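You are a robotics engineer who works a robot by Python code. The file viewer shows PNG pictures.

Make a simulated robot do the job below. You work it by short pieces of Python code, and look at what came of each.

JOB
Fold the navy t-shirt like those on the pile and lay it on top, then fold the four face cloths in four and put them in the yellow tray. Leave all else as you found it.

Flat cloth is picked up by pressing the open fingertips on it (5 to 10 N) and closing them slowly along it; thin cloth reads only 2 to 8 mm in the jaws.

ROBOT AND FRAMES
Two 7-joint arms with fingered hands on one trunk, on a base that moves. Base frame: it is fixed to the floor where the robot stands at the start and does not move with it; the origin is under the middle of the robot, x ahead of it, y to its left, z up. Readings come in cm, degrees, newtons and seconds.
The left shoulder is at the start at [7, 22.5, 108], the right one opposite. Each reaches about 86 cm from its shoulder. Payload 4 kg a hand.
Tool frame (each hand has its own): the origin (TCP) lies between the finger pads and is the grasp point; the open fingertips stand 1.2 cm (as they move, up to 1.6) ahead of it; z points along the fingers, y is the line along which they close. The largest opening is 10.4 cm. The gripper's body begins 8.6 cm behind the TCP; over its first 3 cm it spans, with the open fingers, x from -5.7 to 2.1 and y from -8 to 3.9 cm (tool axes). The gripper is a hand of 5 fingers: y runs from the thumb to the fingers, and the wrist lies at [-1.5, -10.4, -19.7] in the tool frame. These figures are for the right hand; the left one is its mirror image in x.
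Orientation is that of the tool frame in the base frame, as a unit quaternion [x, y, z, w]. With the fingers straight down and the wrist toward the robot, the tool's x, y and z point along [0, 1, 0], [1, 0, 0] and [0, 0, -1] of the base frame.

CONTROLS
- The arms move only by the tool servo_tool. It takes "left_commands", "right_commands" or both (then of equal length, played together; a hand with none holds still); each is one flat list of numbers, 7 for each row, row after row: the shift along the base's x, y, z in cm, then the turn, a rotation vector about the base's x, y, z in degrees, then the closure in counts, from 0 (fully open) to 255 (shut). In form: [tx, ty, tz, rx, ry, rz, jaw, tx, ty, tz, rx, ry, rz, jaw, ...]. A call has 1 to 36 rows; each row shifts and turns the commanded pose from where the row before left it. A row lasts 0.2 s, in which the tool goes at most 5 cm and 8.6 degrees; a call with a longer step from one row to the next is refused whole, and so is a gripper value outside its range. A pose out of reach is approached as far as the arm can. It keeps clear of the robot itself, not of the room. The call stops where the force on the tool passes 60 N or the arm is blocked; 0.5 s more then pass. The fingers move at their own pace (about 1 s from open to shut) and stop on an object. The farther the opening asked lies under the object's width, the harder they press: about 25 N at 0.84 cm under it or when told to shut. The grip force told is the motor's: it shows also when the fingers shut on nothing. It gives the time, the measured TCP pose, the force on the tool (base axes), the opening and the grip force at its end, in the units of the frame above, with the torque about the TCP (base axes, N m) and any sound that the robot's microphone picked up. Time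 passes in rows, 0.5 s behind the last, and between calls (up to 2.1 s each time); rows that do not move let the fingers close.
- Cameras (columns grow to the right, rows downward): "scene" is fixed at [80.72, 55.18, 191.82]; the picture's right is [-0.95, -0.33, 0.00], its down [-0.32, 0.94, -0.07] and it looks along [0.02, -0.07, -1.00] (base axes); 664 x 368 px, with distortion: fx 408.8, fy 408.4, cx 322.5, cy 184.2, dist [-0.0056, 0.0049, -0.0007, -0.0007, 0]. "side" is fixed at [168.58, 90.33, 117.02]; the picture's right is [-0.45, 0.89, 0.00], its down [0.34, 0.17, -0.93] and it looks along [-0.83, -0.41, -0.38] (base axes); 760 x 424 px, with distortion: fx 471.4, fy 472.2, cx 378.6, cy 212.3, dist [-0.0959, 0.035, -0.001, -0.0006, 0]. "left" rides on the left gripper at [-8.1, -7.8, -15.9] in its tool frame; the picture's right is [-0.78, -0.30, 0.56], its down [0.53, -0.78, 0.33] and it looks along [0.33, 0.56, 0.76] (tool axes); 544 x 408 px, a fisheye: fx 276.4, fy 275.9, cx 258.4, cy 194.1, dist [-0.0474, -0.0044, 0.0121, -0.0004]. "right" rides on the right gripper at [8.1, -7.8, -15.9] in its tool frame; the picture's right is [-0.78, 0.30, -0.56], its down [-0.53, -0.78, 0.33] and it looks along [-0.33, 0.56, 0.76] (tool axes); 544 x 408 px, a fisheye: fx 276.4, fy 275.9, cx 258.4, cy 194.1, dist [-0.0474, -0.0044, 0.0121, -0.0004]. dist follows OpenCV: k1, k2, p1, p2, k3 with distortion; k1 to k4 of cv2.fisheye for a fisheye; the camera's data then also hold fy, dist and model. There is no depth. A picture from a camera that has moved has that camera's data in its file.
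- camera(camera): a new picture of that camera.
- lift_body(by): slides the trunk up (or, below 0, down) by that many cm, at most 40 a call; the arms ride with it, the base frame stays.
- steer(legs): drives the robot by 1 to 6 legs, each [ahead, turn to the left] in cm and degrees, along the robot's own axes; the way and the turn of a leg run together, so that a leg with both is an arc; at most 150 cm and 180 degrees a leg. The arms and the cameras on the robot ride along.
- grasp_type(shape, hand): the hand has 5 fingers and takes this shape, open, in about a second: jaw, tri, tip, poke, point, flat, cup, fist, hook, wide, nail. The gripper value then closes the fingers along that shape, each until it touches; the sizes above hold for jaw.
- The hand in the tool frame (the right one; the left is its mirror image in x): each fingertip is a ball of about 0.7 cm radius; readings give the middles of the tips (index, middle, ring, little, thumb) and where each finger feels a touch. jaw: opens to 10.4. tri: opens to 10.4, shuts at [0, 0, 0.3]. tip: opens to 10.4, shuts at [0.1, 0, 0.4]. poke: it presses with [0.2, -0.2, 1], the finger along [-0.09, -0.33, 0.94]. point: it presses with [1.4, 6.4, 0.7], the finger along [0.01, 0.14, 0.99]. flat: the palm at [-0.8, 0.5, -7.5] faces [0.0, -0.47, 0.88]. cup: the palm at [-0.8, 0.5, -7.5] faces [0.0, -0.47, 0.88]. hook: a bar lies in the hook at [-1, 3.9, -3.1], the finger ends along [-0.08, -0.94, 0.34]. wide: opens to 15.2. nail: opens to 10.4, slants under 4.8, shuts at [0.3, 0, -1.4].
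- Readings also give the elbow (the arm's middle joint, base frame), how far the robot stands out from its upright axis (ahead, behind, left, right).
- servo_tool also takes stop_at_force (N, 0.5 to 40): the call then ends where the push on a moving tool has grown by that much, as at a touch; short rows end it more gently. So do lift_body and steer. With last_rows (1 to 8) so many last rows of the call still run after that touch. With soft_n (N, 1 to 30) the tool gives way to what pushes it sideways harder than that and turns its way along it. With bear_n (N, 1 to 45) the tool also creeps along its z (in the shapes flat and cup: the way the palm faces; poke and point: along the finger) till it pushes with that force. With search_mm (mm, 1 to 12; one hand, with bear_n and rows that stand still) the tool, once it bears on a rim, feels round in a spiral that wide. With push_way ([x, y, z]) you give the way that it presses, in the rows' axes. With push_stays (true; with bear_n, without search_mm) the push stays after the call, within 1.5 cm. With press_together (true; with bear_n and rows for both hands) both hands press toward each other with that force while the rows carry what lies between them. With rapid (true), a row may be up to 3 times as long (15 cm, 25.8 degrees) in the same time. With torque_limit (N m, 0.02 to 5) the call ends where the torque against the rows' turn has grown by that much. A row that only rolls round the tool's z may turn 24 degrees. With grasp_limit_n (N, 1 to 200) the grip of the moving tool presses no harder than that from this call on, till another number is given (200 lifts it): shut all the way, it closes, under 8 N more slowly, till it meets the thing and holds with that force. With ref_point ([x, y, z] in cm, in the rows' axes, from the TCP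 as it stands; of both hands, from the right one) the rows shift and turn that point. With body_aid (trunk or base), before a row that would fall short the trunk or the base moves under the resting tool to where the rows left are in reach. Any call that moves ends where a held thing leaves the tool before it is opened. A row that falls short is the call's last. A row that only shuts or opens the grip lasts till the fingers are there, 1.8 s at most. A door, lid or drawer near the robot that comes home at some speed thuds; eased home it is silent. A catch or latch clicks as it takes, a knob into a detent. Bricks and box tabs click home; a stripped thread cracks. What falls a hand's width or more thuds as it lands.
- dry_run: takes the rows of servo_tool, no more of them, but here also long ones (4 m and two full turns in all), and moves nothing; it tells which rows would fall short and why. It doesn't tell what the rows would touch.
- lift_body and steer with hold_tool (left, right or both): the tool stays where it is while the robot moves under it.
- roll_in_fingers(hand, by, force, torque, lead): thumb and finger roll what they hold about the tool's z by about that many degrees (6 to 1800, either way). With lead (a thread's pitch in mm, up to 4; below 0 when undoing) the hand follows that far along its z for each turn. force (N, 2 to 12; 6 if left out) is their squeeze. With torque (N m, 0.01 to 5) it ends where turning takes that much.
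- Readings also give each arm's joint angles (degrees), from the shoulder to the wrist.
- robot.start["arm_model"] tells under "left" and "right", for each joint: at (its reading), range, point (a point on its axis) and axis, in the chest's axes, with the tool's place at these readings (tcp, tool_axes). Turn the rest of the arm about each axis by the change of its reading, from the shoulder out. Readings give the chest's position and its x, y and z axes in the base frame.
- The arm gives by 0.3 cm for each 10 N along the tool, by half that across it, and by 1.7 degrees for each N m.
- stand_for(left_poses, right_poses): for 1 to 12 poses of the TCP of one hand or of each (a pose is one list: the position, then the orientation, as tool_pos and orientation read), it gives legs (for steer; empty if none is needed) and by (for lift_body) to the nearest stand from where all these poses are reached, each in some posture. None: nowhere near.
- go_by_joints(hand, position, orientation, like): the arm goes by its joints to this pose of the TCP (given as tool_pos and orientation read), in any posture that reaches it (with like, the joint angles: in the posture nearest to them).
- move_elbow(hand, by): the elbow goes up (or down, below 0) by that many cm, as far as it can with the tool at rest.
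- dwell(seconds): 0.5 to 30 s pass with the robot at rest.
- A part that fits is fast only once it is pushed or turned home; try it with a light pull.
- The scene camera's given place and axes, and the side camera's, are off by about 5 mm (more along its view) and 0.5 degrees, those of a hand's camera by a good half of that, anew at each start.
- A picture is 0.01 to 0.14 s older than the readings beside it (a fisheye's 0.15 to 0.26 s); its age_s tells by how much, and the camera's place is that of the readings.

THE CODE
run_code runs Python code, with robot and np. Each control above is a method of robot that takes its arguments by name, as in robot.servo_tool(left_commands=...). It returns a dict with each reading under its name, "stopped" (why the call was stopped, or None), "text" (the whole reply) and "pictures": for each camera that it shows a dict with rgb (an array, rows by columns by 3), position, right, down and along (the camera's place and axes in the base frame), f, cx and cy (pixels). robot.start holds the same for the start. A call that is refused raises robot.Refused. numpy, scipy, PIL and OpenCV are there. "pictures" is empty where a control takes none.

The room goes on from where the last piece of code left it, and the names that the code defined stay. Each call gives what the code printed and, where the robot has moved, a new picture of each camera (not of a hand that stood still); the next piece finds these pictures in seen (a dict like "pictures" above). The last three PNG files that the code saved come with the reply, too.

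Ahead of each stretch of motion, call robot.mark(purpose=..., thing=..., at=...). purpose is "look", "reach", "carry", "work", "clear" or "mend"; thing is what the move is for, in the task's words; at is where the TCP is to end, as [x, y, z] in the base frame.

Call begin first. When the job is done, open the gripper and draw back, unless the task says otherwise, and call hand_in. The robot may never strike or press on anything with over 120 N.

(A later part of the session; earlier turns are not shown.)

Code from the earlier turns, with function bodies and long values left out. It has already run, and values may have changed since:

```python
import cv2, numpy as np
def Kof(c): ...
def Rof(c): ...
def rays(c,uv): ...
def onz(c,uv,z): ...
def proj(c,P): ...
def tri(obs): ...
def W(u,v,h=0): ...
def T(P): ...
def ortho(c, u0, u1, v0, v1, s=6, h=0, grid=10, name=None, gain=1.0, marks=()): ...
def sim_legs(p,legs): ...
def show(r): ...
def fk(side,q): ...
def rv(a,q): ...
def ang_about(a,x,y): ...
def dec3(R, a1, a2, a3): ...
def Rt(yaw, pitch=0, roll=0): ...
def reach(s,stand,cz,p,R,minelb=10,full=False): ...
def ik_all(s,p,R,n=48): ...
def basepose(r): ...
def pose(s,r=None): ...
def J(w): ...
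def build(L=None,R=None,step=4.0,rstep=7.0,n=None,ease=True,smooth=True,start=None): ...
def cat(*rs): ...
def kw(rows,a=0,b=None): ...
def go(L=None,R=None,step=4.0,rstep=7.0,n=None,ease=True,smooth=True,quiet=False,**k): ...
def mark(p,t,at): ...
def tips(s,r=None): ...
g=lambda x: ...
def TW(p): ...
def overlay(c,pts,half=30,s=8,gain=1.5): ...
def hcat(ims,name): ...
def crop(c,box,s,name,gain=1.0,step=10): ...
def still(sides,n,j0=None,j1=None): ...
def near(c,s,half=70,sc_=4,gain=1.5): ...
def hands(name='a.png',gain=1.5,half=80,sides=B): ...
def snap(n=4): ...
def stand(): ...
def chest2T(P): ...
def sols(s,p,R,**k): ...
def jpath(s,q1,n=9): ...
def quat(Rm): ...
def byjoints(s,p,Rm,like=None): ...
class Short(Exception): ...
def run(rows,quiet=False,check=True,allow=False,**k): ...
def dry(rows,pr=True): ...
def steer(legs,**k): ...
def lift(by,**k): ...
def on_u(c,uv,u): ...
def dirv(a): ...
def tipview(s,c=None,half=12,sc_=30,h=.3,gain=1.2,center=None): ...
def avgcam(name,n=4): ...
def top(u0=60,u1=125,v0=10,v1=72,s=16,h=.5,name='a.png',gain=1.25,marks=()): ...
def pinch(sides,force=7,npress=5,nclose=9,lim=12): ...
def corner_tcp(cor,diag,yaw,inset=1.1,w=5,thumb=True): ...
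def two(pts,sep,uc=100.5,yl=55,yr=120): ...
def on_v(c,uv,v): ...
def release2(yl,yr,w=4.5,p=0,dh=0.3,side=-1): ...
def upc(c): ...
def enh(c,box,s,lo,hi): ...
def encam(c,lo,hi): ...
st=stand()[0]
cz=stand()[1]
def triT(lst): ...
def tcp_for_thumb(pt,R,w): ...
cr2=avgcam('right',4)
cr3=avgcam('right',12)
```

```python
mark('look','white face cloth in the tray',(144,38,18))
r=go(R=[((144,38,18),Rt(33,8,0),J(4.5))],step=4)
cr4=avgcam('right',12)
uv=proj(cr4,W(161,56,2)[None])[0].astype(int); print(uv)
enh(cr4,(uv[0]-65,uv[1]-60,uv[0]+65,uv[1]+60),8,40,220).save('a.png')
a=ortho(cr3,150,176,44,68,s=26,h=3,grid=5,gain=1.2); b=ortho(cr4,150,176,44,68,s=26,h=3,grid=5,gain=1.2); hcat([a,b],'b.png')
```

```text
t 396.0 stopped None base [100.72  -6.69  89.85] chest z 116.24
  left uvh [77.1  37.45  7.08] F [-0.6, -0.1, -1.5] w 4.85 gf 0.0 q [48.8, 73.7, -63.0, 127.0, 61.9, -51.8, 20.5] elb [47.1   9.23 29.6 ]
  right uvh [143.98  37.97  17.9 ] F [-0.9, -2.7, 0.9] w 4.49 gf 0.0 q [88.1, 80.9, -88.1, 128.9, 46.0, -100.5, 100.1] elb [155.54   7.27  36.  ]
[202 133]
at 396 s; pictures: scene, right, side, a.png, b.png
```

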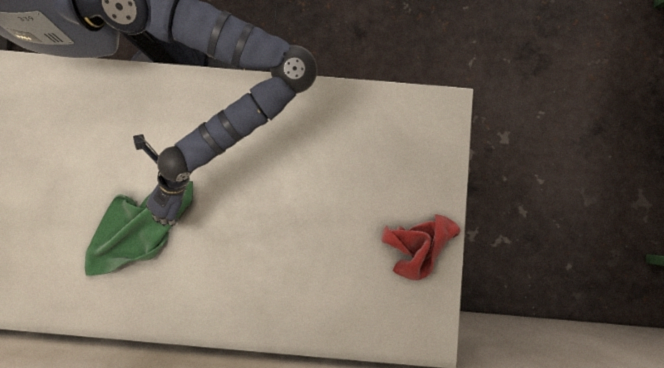

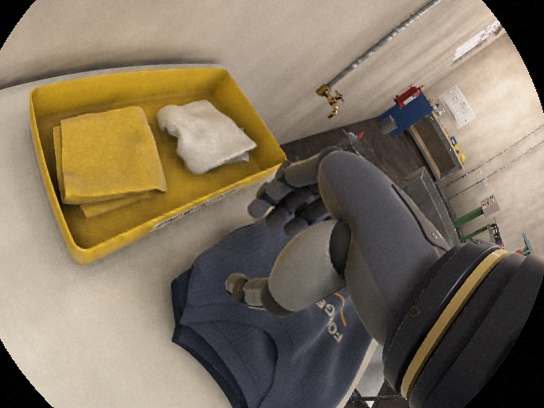

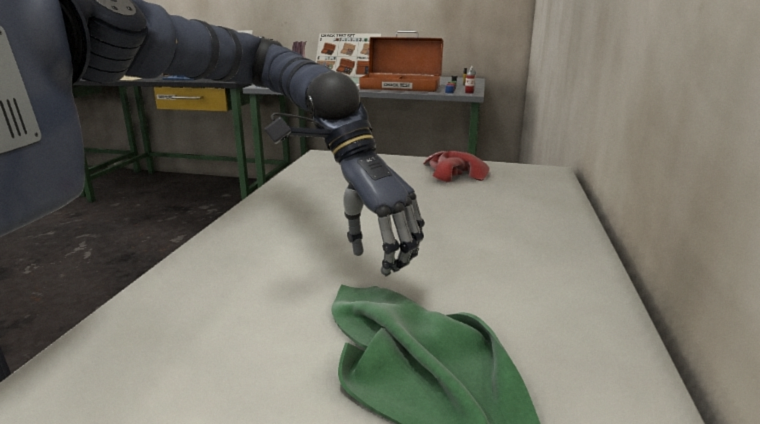

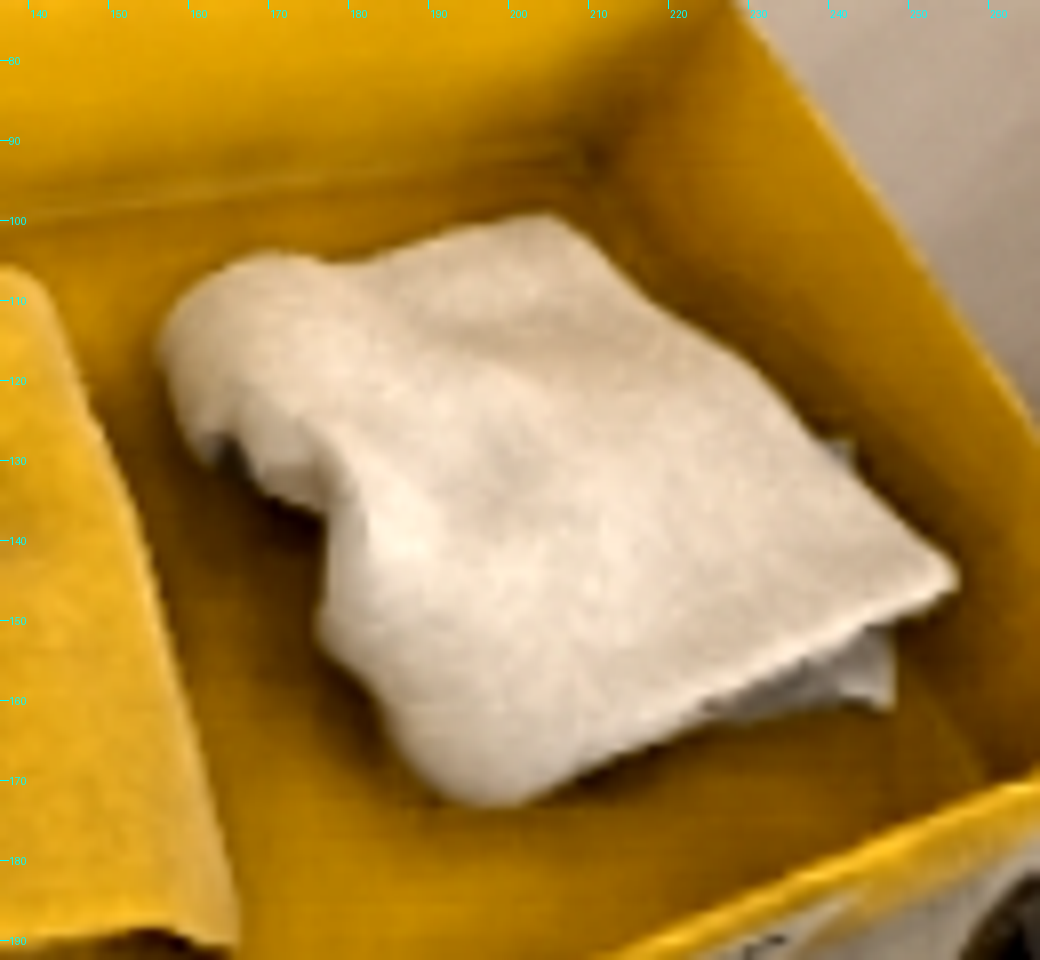

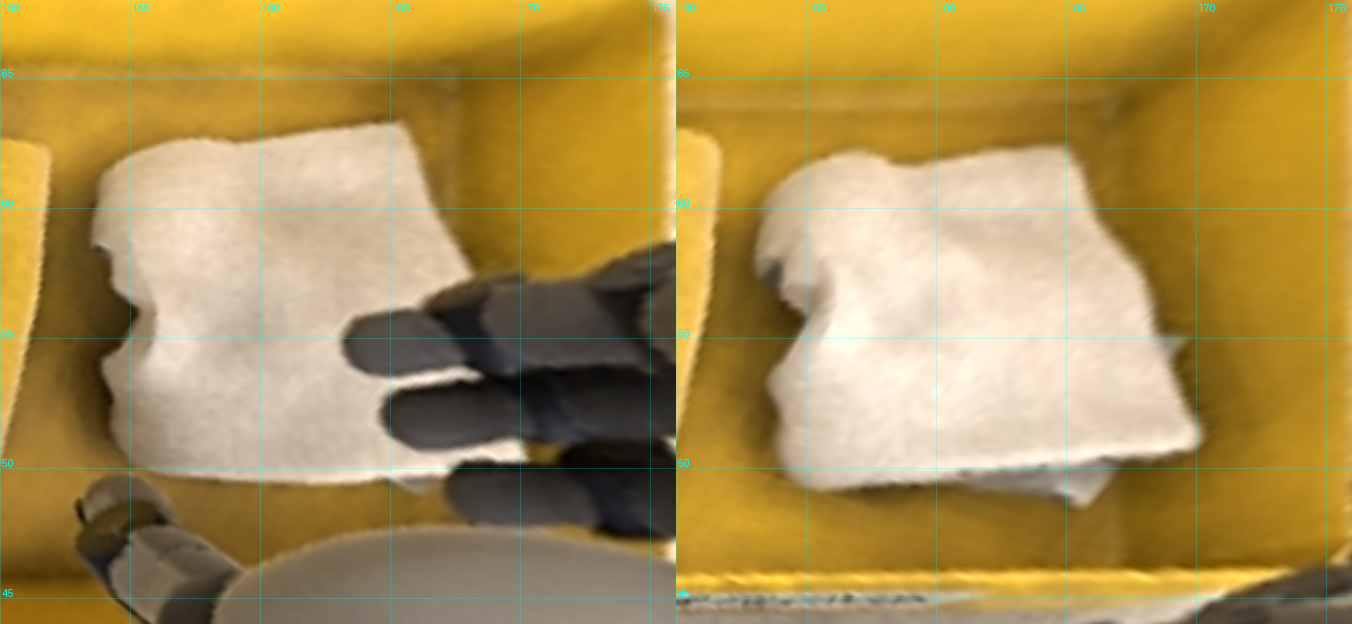

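```python
for nm,a,b in [('top near-right',(291,218),(256,144)),('bottom near-right',(280,237),(248,161)),('far-right',(226,160),(205,99)),('dent',(206,230),(177,136)),('dent top',(208,227),(177,126)),('notch',(186,220),(165,127)),('near bump',(206,249),(176,151)),('far-left',(174,200),(156,116)),('far hump',(190,181),(170,104)),('near-left',(231,271),(198,173)),('yellow nr',(204,303),(166,190))]:
    print(nm,triT([(cr3,a),(cr4,b)]))
print('tab',triT([(cr2,(271,157)),(cr4,(242,128))]))
print('edge bend',triT([(cr2,(253,148)),(cr4,(229,117))]))
# plane sweep stereo
def sweep(c1,c2,u0,u1,v0,v1,hs,s=6,win=13):
    sc=[]
    for h in hs:
        a=cv2.cvtColor(ortho(c1,u0,u1,v0,v1,s=s,h=h,grid=0),cv2.COLOR_RGB2GRAY).astype(np.float32); b=cv2.cvtColor(ortho(c2,u0,u1,v0,v1,s=s,h=h,grid=0),cv2.COLOR_RGB2GRAY).astype(np.float32)
        a-=cv2.GaussianBlur(a,(0,0),3); b-=cv2.GaussianBlur(b,(0,0),3)
        f=lambda x:cv2.blur(x,(win,win))
        sc.append(f(a*b)/np.sqrt(f(a*a)*f(b*b)+1e-3))
    sc=np.array(sc); return np.array(hs)[sc.argmax(0)],sc.max(0)
H,q=sweep(cr3,cr4,150,172,46,66,np.arange(0,7,.2))
np.set_printoptions(linewidth=200)
print(H[6::9,6::9].round(1)); print(q[6::9,6::9].round(1))
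```

```text
top near-right (array([168.63,  50.59,   4.27]), [0.09, 0.09])
bottom near-right (array([167.24,  48.93,   1.59]), [0.08, 0.08])
far-right (array([167.12,  63.87,   1.15]), [0.06, 0.06])
dent (array([155.63,  56.16,   2.65]), [0.17, 0.17])
dent top (array([154.3 ,  56.24,   5.37]), [0.17, 0.17])
notch (array([154.58,  58.53,   2.08]), [0.08, 0.08])
near bump (array([154.65,  54.15,   1.79]), [0.09, 0.09])
far-left (array([155.22,  61.83,   0.79]), [0.11, 0.11])
far hump (array([158.09,  62.92,   2.1 ]), [0.19, 0.19])
near-left (array([156.25,  49.83,   1.49]), [0.08, 0.08])
yellow nr (array([149.98,  48.98,   1.72]), [0.11, 0.11])
tab (array([169.03,  54.79,   3.05]), [0.1, 0.1])
edge bend (array([167.3 ,  57.42,   3.39]), [0.03, 0.03])
[[4.6 3.6 3.4 0.6 3.4 3.6 3.8 1.  3.8 1.2 1.4 6.  5.6 6.4]
 [3.8 0.4 1.8 2.  2.  1.8 1.4 1.2 1.4 1.4 1.2 1.  0.8 6.4]
 [2.  0.6 2.2 2.  2.  1.4 1.2 1.2 1.4 1.6 1.4 0.8 0.8 0.4]
 [1.8 1.  0.8 2.  3.  3.2 2.2 2.  1.8 1.8 1.8 1.2 1.6 1.2]
 [1.6 1.4 0.8 4.  3.8 2.6 3.  2.6 2.4 2.6 2.2 1.8 2.2 1.8]
 [1.2 1.  0.6 2.  4.  4.  3.6 3.2 3.6 2.2 2.2 2.2 3.2 2.8]
 [0.6 0.  0.2 5.2 3.2 1.  3.8 2.  2.  1.6 5.4 4.4 6.8 6.8]
 [0.  0.  0.8 5.2 3.  4.2 4.2 2.  1.6 5.4 5.4 4.6 5.8 5.8]
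 [0.  1.8 1.  1.4 0.6 3.8 5.  2.  2.8 4.  6.2 5.8 1.4 1. ]
 [0.  1.2 1.2 1.  0.8 1.8 3.4 3.8 5.  4.6 3.8 3.4 4.  0.6]
 [2.  0.4 0.  0.8 2.4 2.8 3.  4.  4.  4.2 4.  3.6 3.8 3.8]
 [3.6 1.4 0.  4.6 2.4 2.6 3.  4.  2.6 2.2 4.2 3.6 2.  1. ]
 [4.  3.8 2.2 3.8 4.  5.8 2.4 1.6 6.8 0.4 0.  0.  2.  2.2]]
[[0.7 0.5 0.6 0.7 0.6 0.7 0.6 0.7 0.8 0.9 0.9 0.9 0.9 0.7]
 [0.8 0.3 0.3 0.8 0.9 0.6 0.8 1.  1.  0.9 0.9 0.9 0.9 0.7]
 [0.4 0.9 0.9 0.9 0.9 0.8 0.9 0.9 0.9 0.8 0.8 0.9 0.9 0.6]
 [0.9 0.9 0.8 0.7 0.4 0.5 0.4 0.7 0.7 0.7 0.7 0.9 0.9 0.7]
 [0.9 1.  0.8 0.7 0.5 0.3 0.4 0.5 0.5 0.5 0.6 0.9 0.9 0.7]
 [0.9 0.9 0.9 0.6 0.6 0.5 0.5 0.6 0.2 0.4 0.5 0.5 0.6 0.4]
 [0.8 0.8 0.9 0.5 0.7 0.6 0.6 0.4 0.3 0.6 0.6 0.6 0.5 0.5]
 [0.9 0.8 0.8 0.7 0.7 0.7 0.5 0.3 0.3 0.2 0.4 0.4 0.2 0. ]
 [0.7 0.8 0.9 0.9 0.5 0.4 0.3 0.3 0.2 0.3 0.3 0.3 0.3 0.2]
 [0.6 0.9 0.9 0.8 0.5 0.4 0.6 0.4 0.2 0.5 0.8 0.8 0.6 0.3]
 [0.4 0.8 0.6 0.5 0.6 0.8 0.8 0.9 0.8 0.7 0.5 0.8 0.8 0.1]
 [0.5 0.5 0.3 0.2 0.4 0.9 0.9 0.8 0.6 0.5 0.4 0.5 0.5 0.5]
 [0.7 0.1 0.2 0.2 0.3 0.2 0.4 0.6 0.5 0.5 0.6 0.3 0.1 0.1]]
at 396 s; pictures: none, as the robot has not moved
```

```python
mark('mend','white face cloth: take it again at the fold',(157.2,56.2,3.0))
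Rp=[((153,50,15),Rt(12,12,0),J(4.5)),((156.8,55.8,9),Rt(1,15,0),J(4.5)),((157.2,56.2,3.1),Rt(0,15,0),J(4.5))]
r=go(R=Rp,step=3.2); print(tips('right').round(1))
cr=avgcam('right',4)
crop(cr,(120,120,380,340),4,'a.png',gain=1.3)
```

```text
t 398.7 stopped None base [100.7   -6.73  89.85] chest z 116.34
  left uvh [77.09 37.43  7.09] F [-0.8, -0.8, 0.8] w 4.85 gf 0.1 q [48.6, 73.7, -62.9, 126.9, 61.8, -51.7, 20.5] elb [47.1   9.23 29.71]
  right uvh [157.19  56.26   3.16] F [-0.6, -3.4, 0.6] w 4.49 gf 0.0 q [74.4, 41.5, -93.5, 48.5, 38.4, -84.2, 108.8] elb [143.68  25.23  29.1 ]
[[160.2  56.9   3.6]
 [160.1  55.1   3.5]
 [160.1  53.4   3.9]
 [159.9  52.    5.1]
 [154.4  56.3   2.1]]
at 399 s; pictures: scene, right, side, a.png
```

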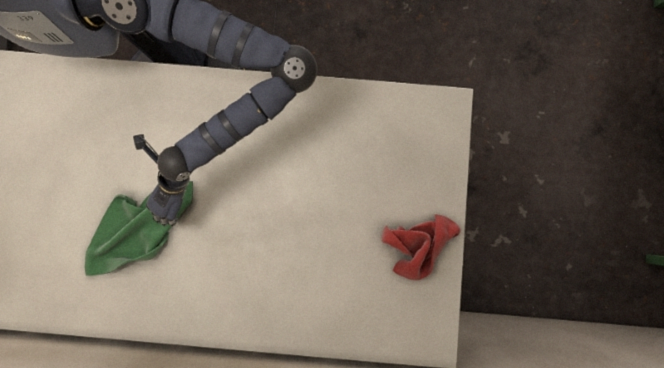

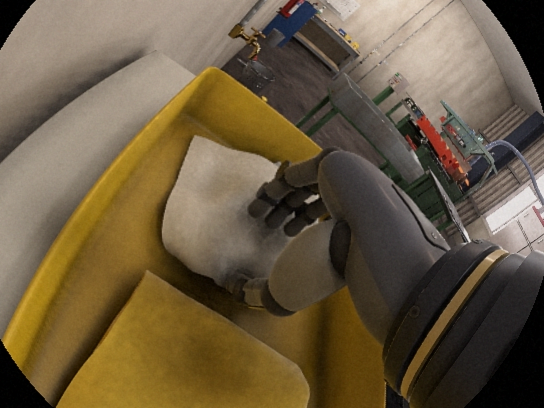

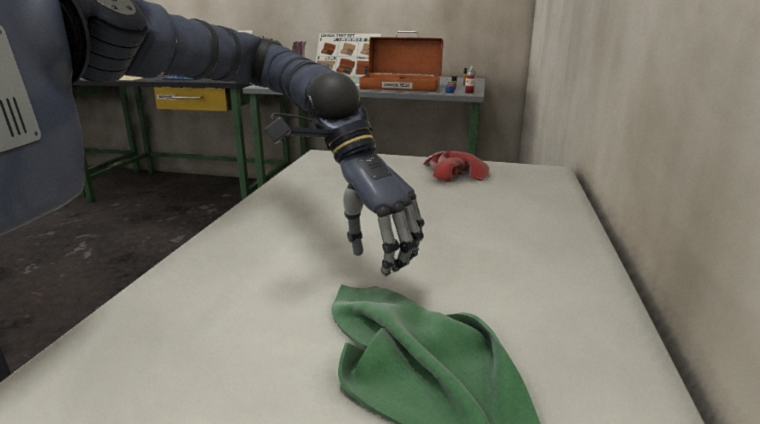

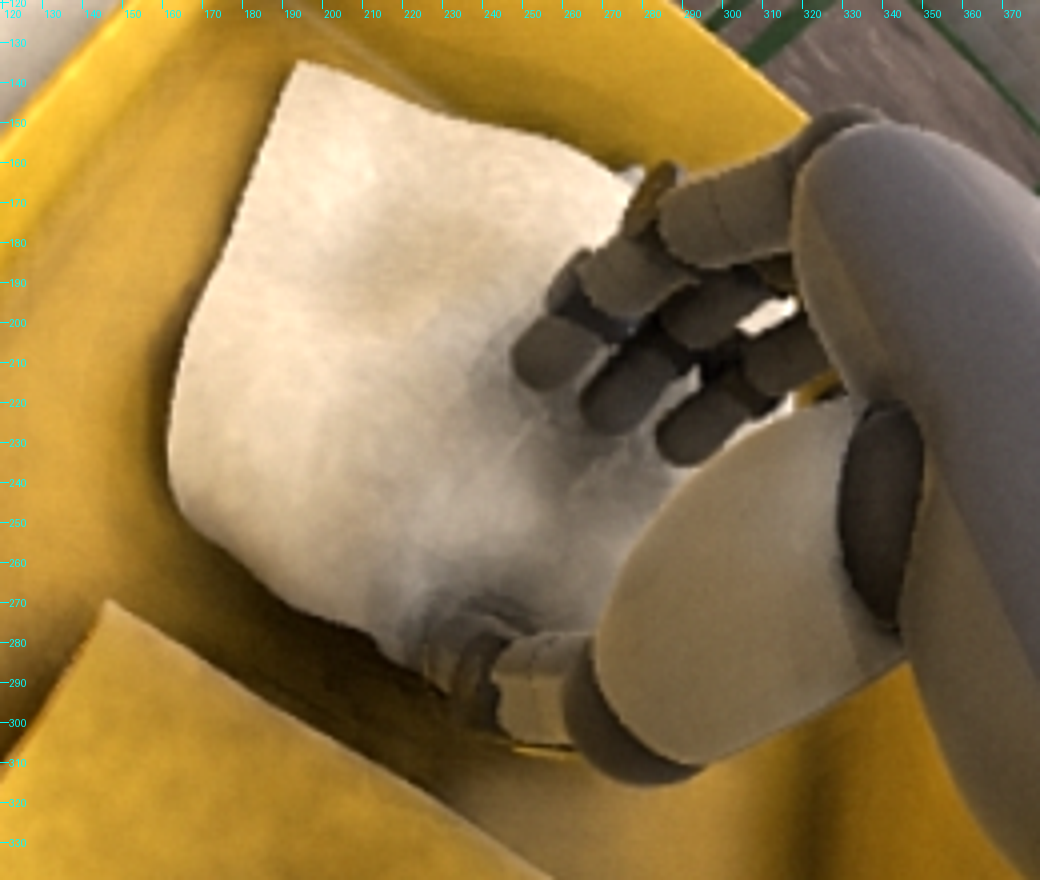

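```python
def tcp_th(pt,R,w): return np.array(pt)+R[:,1]*(w/2+.7)-R[:,2]*.3
R1=Rt(0,22,0); R2=Rt(0,28,0)
way=[((153.4,56.3,3.6),R1,4.0),((152.9,56.3,2.4),R2,3.7),((153.3,56.3,1.35),R2,3.6),((154.3,56.3,1.3),R2,3.5)]
r=go(R=[(tcp_th(p,R,w),R,J(w)) for p,R,w in way],step=.8,rstep=4); print(tips('right').round(1))
cr=avgcam('right',4)
crop(cr,(120,120,380,340),4,'a.png',gain=1.3)
```

```text
t 400.9 stopped None base [100.71  -6.73  89.85] chest z 116.11
  left uvh [77.1  37.42  7.08] F [-1.1, -0.7, -1.1] w 4.85 gf 0.1 q [48.8, 73.7, -62.8, 127.1, 62.1, -52.0, 20.4] elb [47.1   9.23 29.5 ]
  right uvh [156.28  56.31   2.74] F [-2.3, -3.7, -1.2] w 3.48 gf 0.1 q [73.7, 36.2, -101.1, 46.9, 31.8, -89.3, 116.1] elb [141.25  26.67  27.8 ]
[[158.6  57.    3.5]
 [158.7  55.2   3.6]
 [158.5  53.5   3.9]
 [158.1  52.2   5. ]
 [154.1  56.4   1.2]]
at 401 s; pictures: scene, right, side, a.png
```

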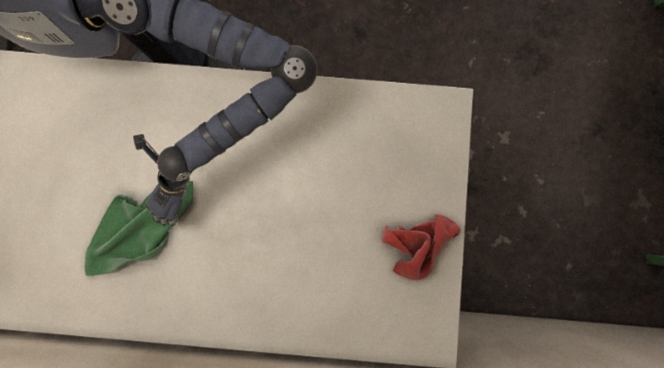

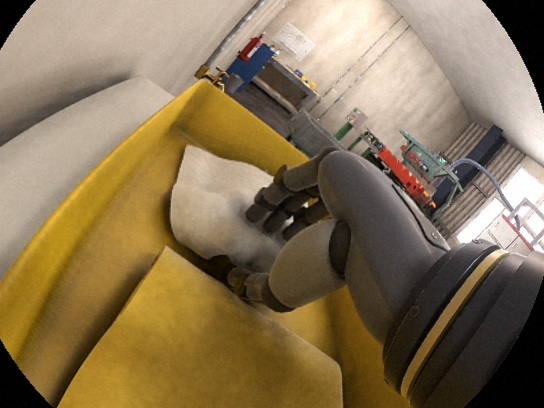

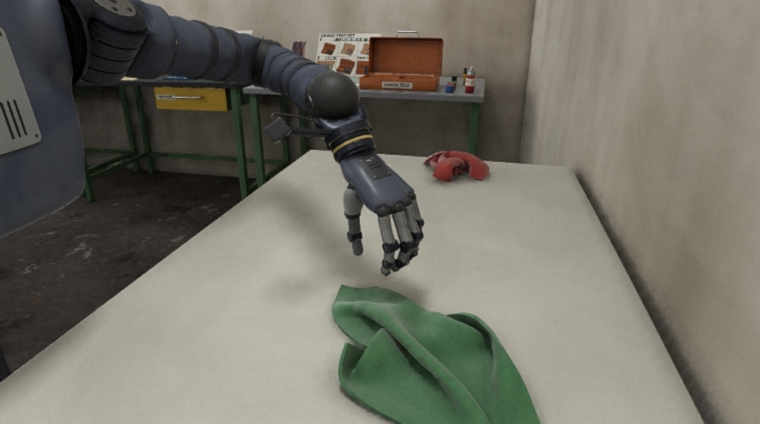

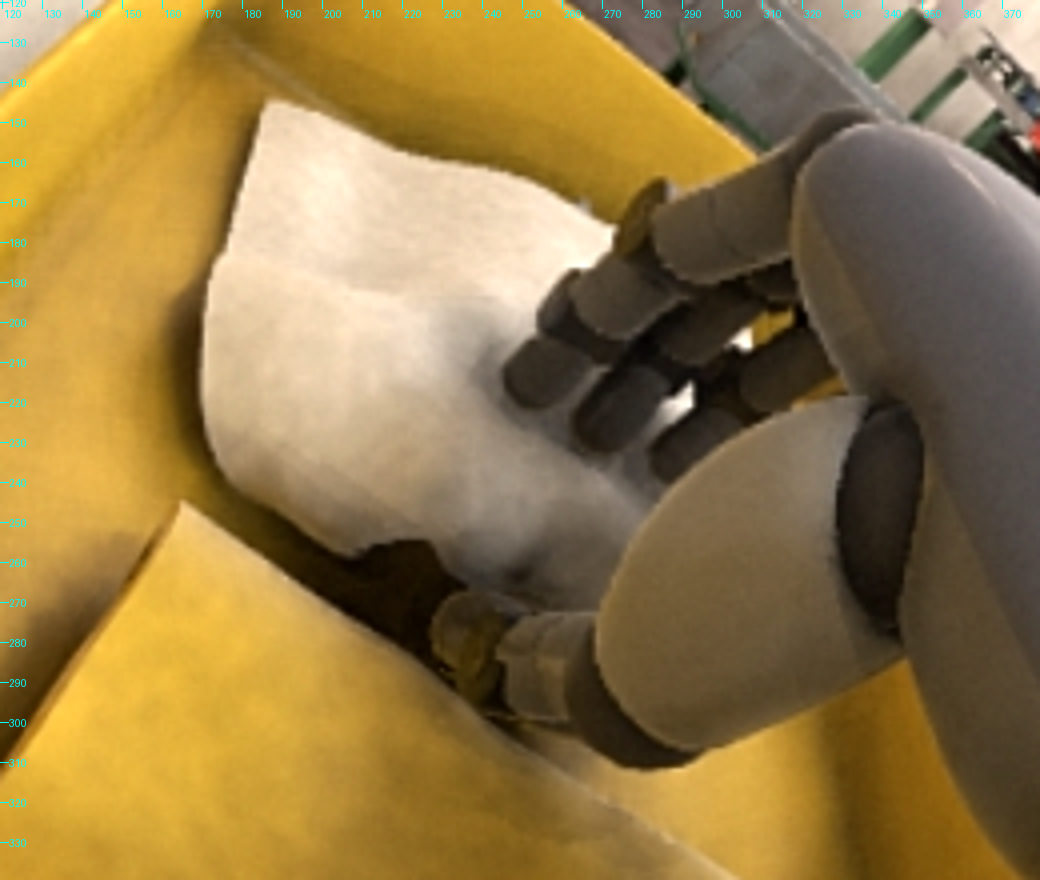

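```python
r=go(R=[((156.8,56.3,2.2),Rt(0,28,0),255)],n=7,ease=False,grasp_limit_n=12,quiet=True)
r=run(still(['right'],2,255,255))
Rp=[((157.3,56.3,5),Rt(0,24,0),255),((159.5,56.3,12),Rt(0,14,0),255),((158,56.3,20),Rt(2,6,-3),255),((152,56.3,23),Rt(6,3,-5),255)]
r=go(R=Rp,step=2.5)
cr=avgcam('right',4)
crop(cr,(100,160,340,380),4,'a.png',gain=1.2)
```

```text
t 403.5 stopped None base [100.67  -6.79  89.85] chest z 116.11
  left uvh [77.06 37.38  7.1 ] F [-0.2, -1.4, 0.4] w 4.85 gf 0.0 q [48.8, 73.7, -62.8, 127.1, 62.1, -52.0, 20.4] elb [47.1   9.23 29.5 ]
  right uvh [156.75  56.29   2.42] F [-1.0, -2.9, 4.1] w 1.42 gf 12.0 q [73.1, 36.2, -100.9, 46.0, 31.4, -88.2, 116.6] elb [141.26  26.66  27.6 ]
t 406.4 stopped None base [100.73  -6.72  89.85] chest z 116.28
  left uvh [77.11 37.43  7.1 ] F [0.1, -0.6, 0.3] w 4.85 gf 0.1 q [48.6, 73.7, -62.9, 127.0, 61.9, -51.8, 20.5] elb [47.1   9.23 29.6 ]
  right uvh [152.08  56.3   22.74] F [0.3, -1.9, -0.1] w 0.72 gf 11.7 q [95.2, 45.1, -88.4, 57.5, 50.0, -102.8, 87.6] elb [145.3   24.71  38.5 ]
at 408 s; pictures: scene, right, side, a.png
```

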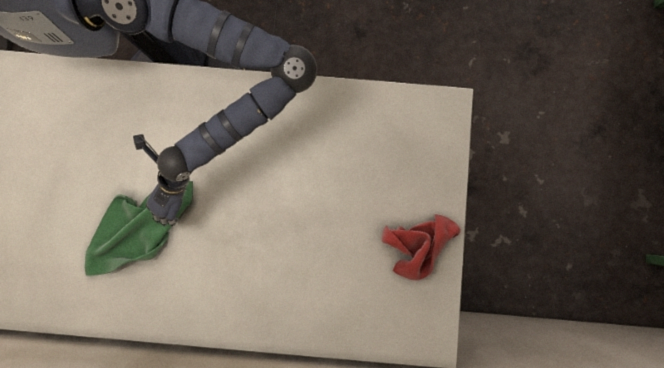

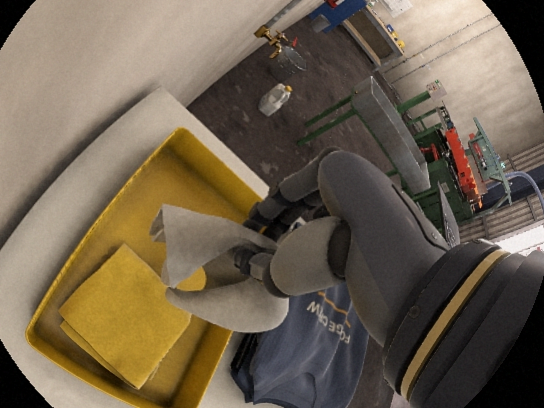

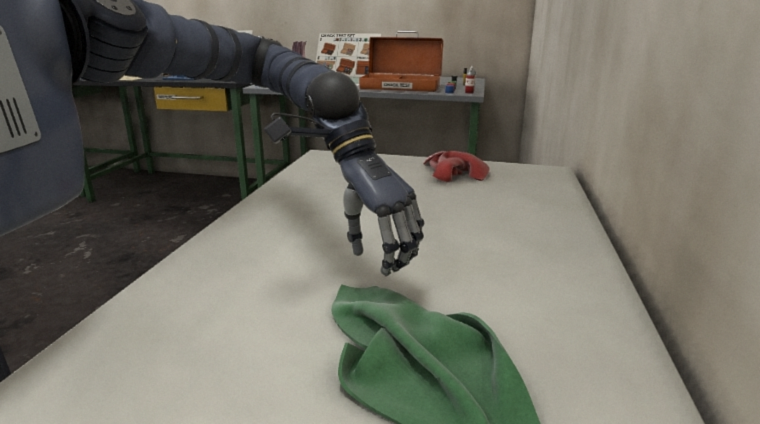

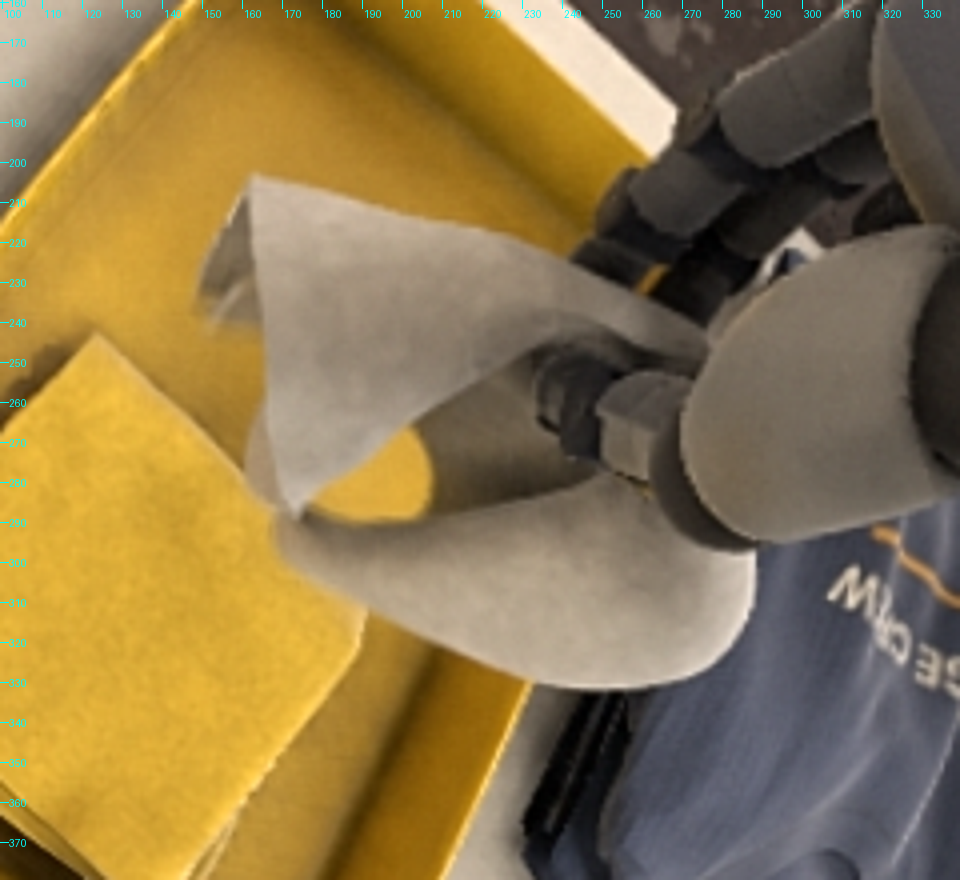

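```python
mark('mend','white face cloth: lay it on the yellow one, hollow side up',(149.8,56.3,4.8))
Rp=[((135,56.3,23),Rt(10,0,-7),255),((127.5,56.3,21),Rt(6,0,-8),255),((126.5,56.3,16.5),Rt(0,0,-8),255),((136,56.3,14.3),Rt(0,-4,-7),255),((142.5,56.3,10.8),Rt(0,-9,-4),255),((145.3,56.3,8.8),Rt(0,-12,-3),255)]
print([reach('right',st,cz,p,R) for p,R,j in Rp])
r=go(R=Rp,step=3.0)
cr=avgcam('right',4)
crop(cr,(80,160,340,408),4,'a.png',gain=1.2)
```

```text
[18, 14, 15, 20, 27, 30]
t 412.5 stopped None base [100.72  -6.72  89.85] chest z 116.19
  left uvh [77.1  37.43  7.09] F [-0.7, -1.0, -1.0] w 4.85 gf 0.1 q [48.7, 73.7, -62.8, 127.0, 62.0, -51.9, 20.5] elb [47.1   9.23 29.6 ]
  right uvh [145.29  56.28   8.81] F [-1.4, -3.3, 0.0] w 0.67 gf 12.2 q [94.2, 42.2, -111.3, 57.6, 78.9, -85.0, 105.4] elb [144.14  25.83  37.3 ]
at 412 s; pictures: scene, right, side, a.png
```

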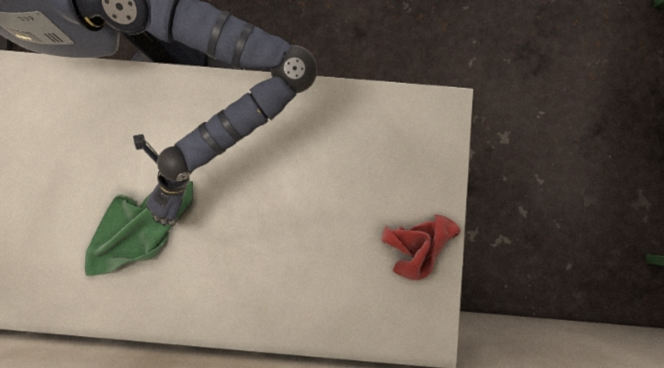

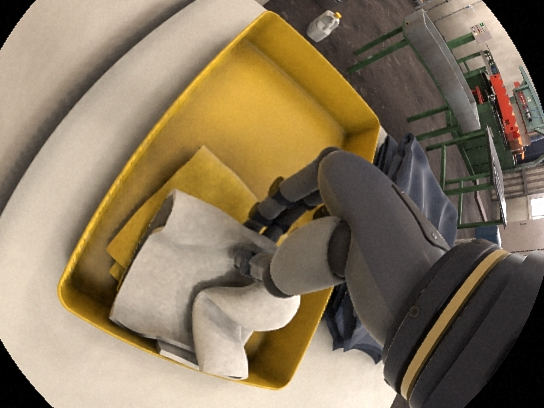

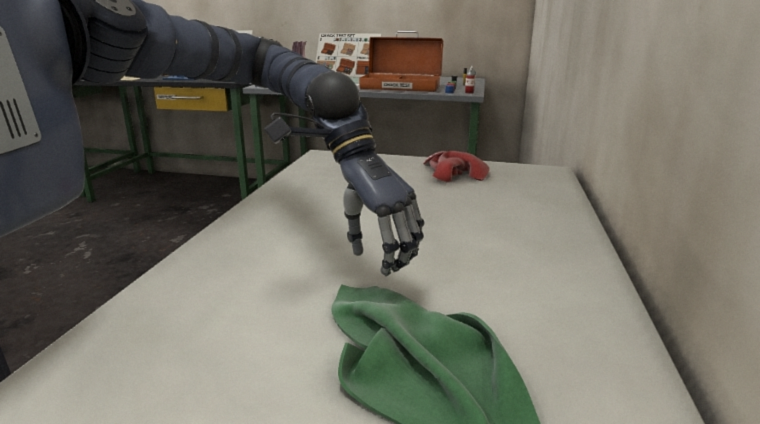

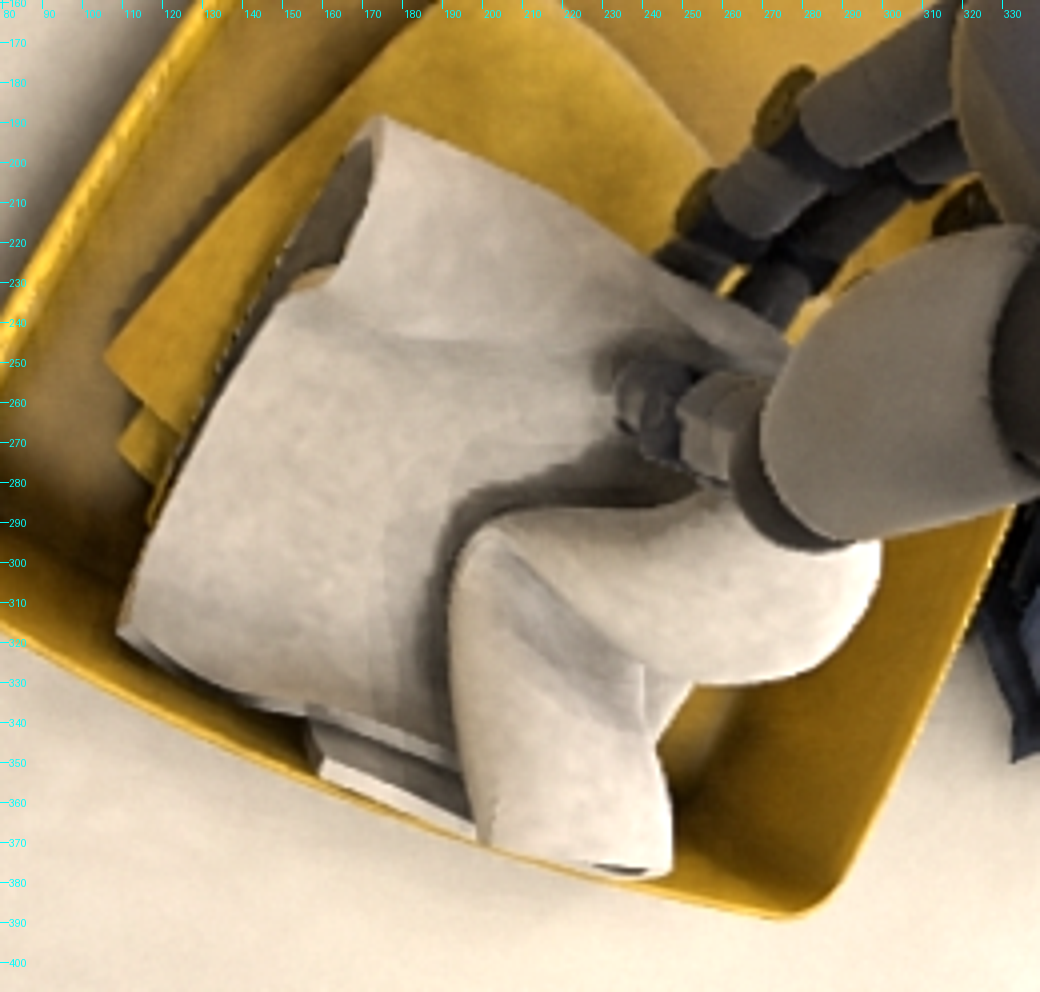

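```python
Rp=[((147.8,56.3,6.5),Rt(0,-15,-1),255),((149.6,56.3,4.7),Rt(0,-17,0),255)]
r=go(R=Rp,step=1.6,quiet=True)
cr=avgcam('right',3)
a=crop(cr,(80,160,340,408),3,None,gain=1.2)
r=go(R=[((151.0,56.3,5.2),Rt(0,-10,0),J(4.2))],n=5,ease=False)
cr=avgcam('right',3)
b=crop(cr,(80,160,340,408),3,None,gain=1.2); hcat([a,b],'a.png')
```

```text
t 415.7 stopped None base [100.73  -6.73  89.85] chest z 116.19
  left uvh [77.12 37.43  7.1 ] F [-0.3, -1.2, -0.9] w 4.85 gf 0.0 q [48.7, 73.7, -62.8, 127.0, 62.0, -51.9, 20.5] elb [47.1   9.23 29.6 ]
  right uvh [151.06  56.25   5.19] F [-1.7, -2.4, 0.4] w 4.27 gf 0.1 q [89.2, 44.5, -110.7, 52.1, 75.3, -77.6, 102.6] elb [145.16  24.95  35.1 ]
at 416 s; pictures: scene, right, side, a.png
```

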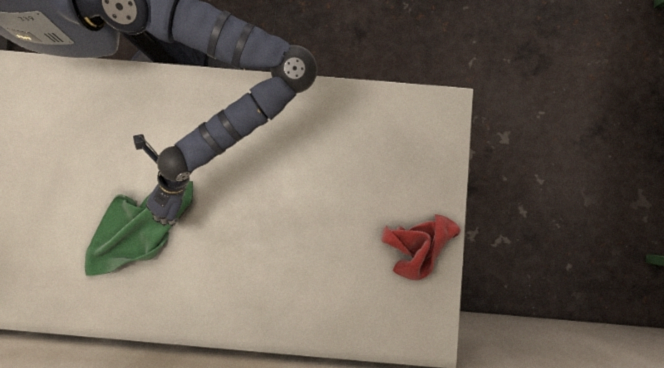

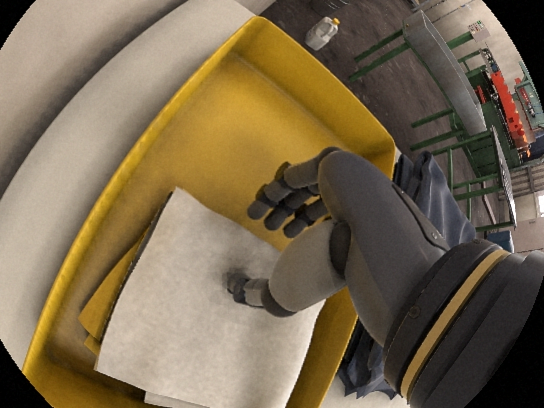

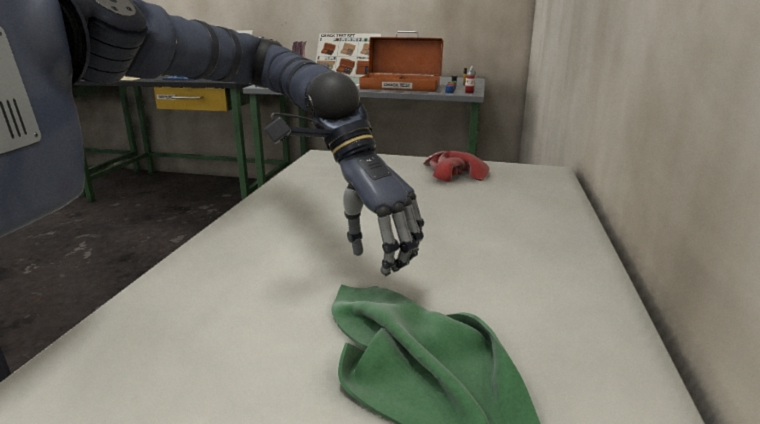

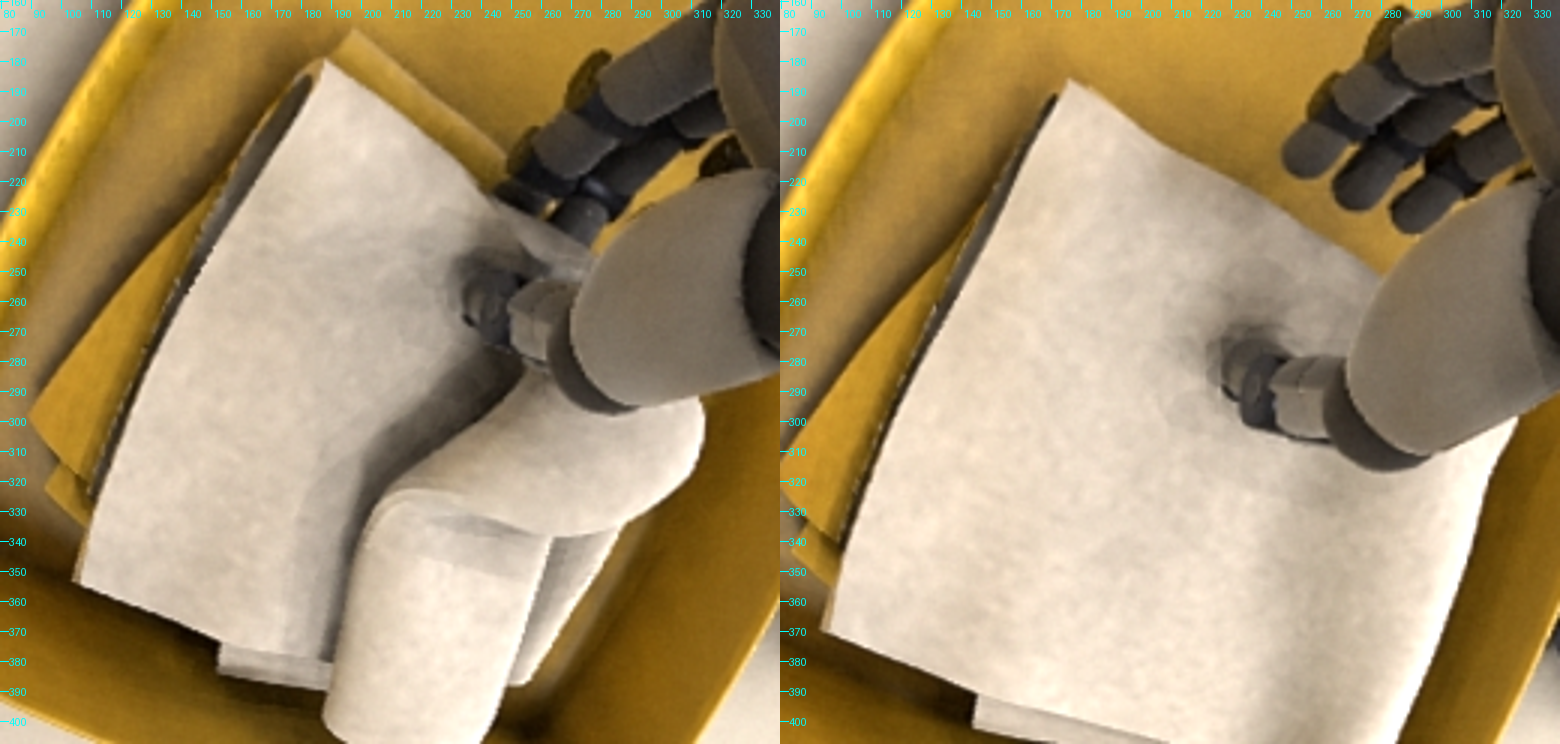

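```python
mark('clear','white face cloth',(145,56,10))
r=go(R=[((151,56.3,7.5),Rt(0,-8,0),J(4.2)),((145,56,10),Rt(0,-3,0),J(4.2))],step=2.5)
cr5=avgcam('right',8)
crop(cr5,(80,120,360,400),3,'a.png',gain=1.2)
ortho(cr5,130,172,42,70,s=26,h=3.5,grid=5,name='b.png',gain=1.2); print(T(cr5['position']))
```

```text
t 417.8 stopped None base [100.69  -6.71  89.85] chest z 116.06
  left uvh [77.08 37.43  7.09] F [0.0, -1.4, 0.2] w 4.85 gf 0.0 q [48.9, 73.8, -62.7, 127.1, 62.2, -52.1, 20.4] elb [47.1   9.23 29.5 ]
  right uvh [144.97  56.02  10.09] F [1.1, -3.2, 0.9] w 4.27 gf 0.2 q [97.5, 42.1, -115.5, 65.6, 72.2, -87.5, 115.4] elb [144.12  25.73  38.5 ]
[137.81  64.09  26.31]
at 418 s; pictures: scene, right, side, a.png, b.png
```

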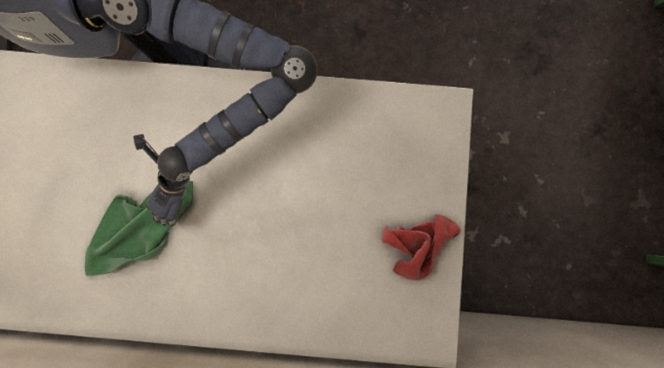

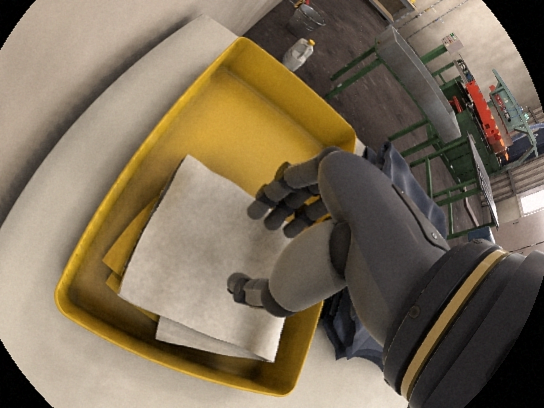

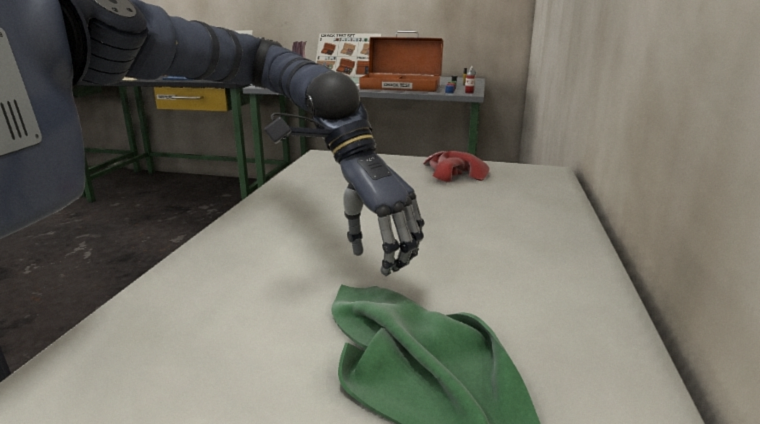

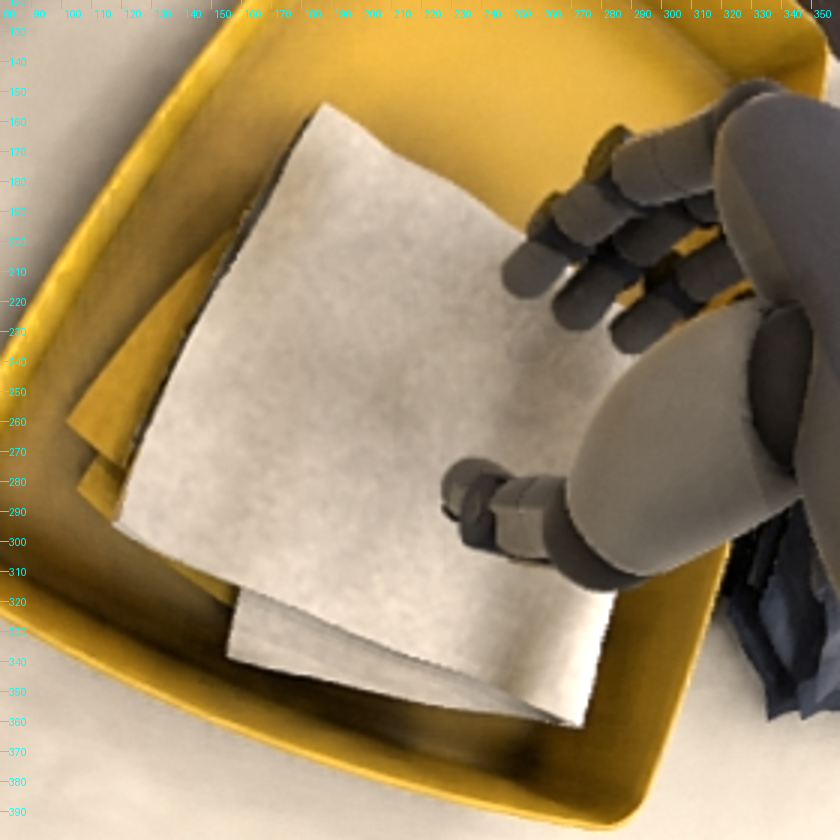

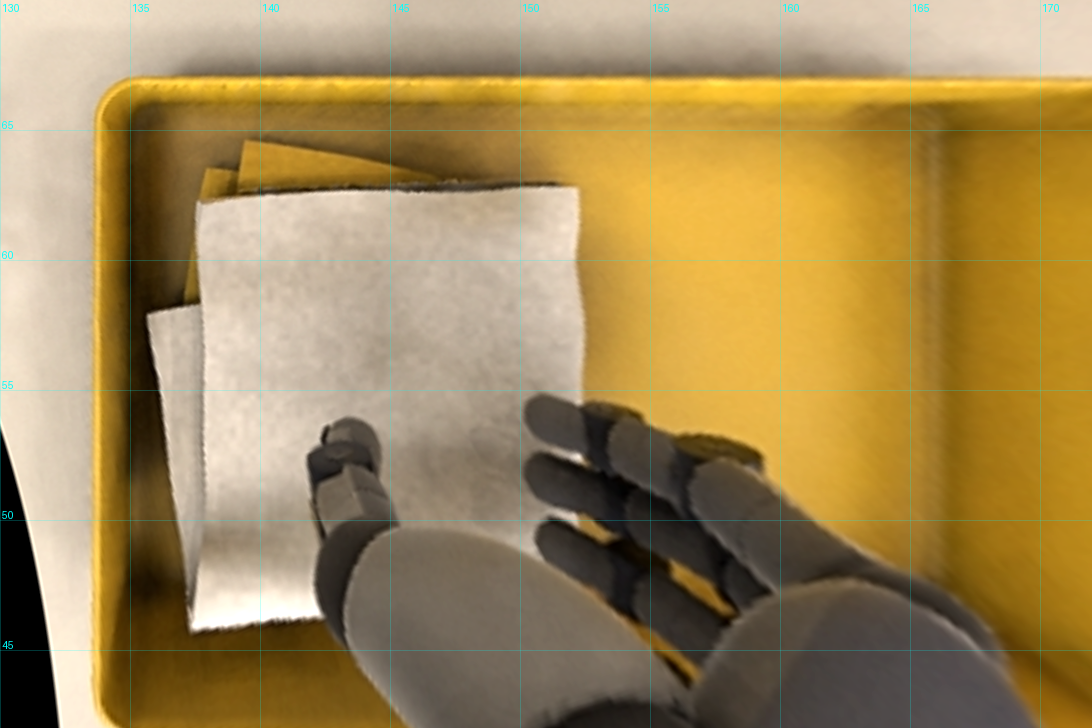

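```python
mark('work','face cloths: slide the first two to the right in the tray',(160.7,55.8,4.5))
r=go(R=[((144,55.8,4.9),Rt(0,2,0),J(6.5))],step=2,quiet=True)
r=run(still(['right'],4),bear_n=3.5)
p=pose('right')[0]; print(p)
r=go(R=[((p[0]+6,p[1],p[2]),Rt(0,2,0),J(6.5))],n=5,bear_n=3.5)
cr=avgcam('right',4)
a=ortho(cr,130,172,42,70,s=18,h=3.5,grid=5,gain=1.2); b=ortho(cr,130,176,42,70,s=18,h=6.8,grid=5,gain=1.2); hcat([a,b],'a.png')
```

```text
t 420.6 stopped None base [100.7   -6.74  89.85] chest z 116.08
  left uvh [77.08 37.41  7.09] F [-1.3, 0.0, -0.8] w 4.85 gf 0.0 q [48.9, 73.8, -62.8, 127.1, 62.2, -52.1, 20.4] elb [47.1   9.23 29.5 ]
  right uvh [143.98  55.84   4.8 ] F [-1.3, -3.3, 3.5] w 5.35 gf 1.2 q [91.4, 38.5, -116.8, 64.9, 67.3, -85.8, 122.1] elb [142.49  27.07  35.8 ]
[143.98  55.84   4.8 ]
t 422.1 stopped None base [100.69  -6.74  89.85] chest z 116.08
  left uvh [77.08 37.41  7.09] F [-0.5, -0.7, -0.2] w 4.85 gf 0.1 q [48.9, 73.8, -62.7, 127.1, 62.2, -52.1, 20.4] elb [47.1   9.23 29.5 ]
  right uvh [150.01  55.81   4.77] F [-3.0, -2.1, 2.3] w 5.09 gf 0.4 q [90.3, 42.4, -115.8, 59.6, 65.8, -81.6, 114.8] elb [144.21  25.71  35.2 ]
at 422 s; pictures: scene, right, side, a.png
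```

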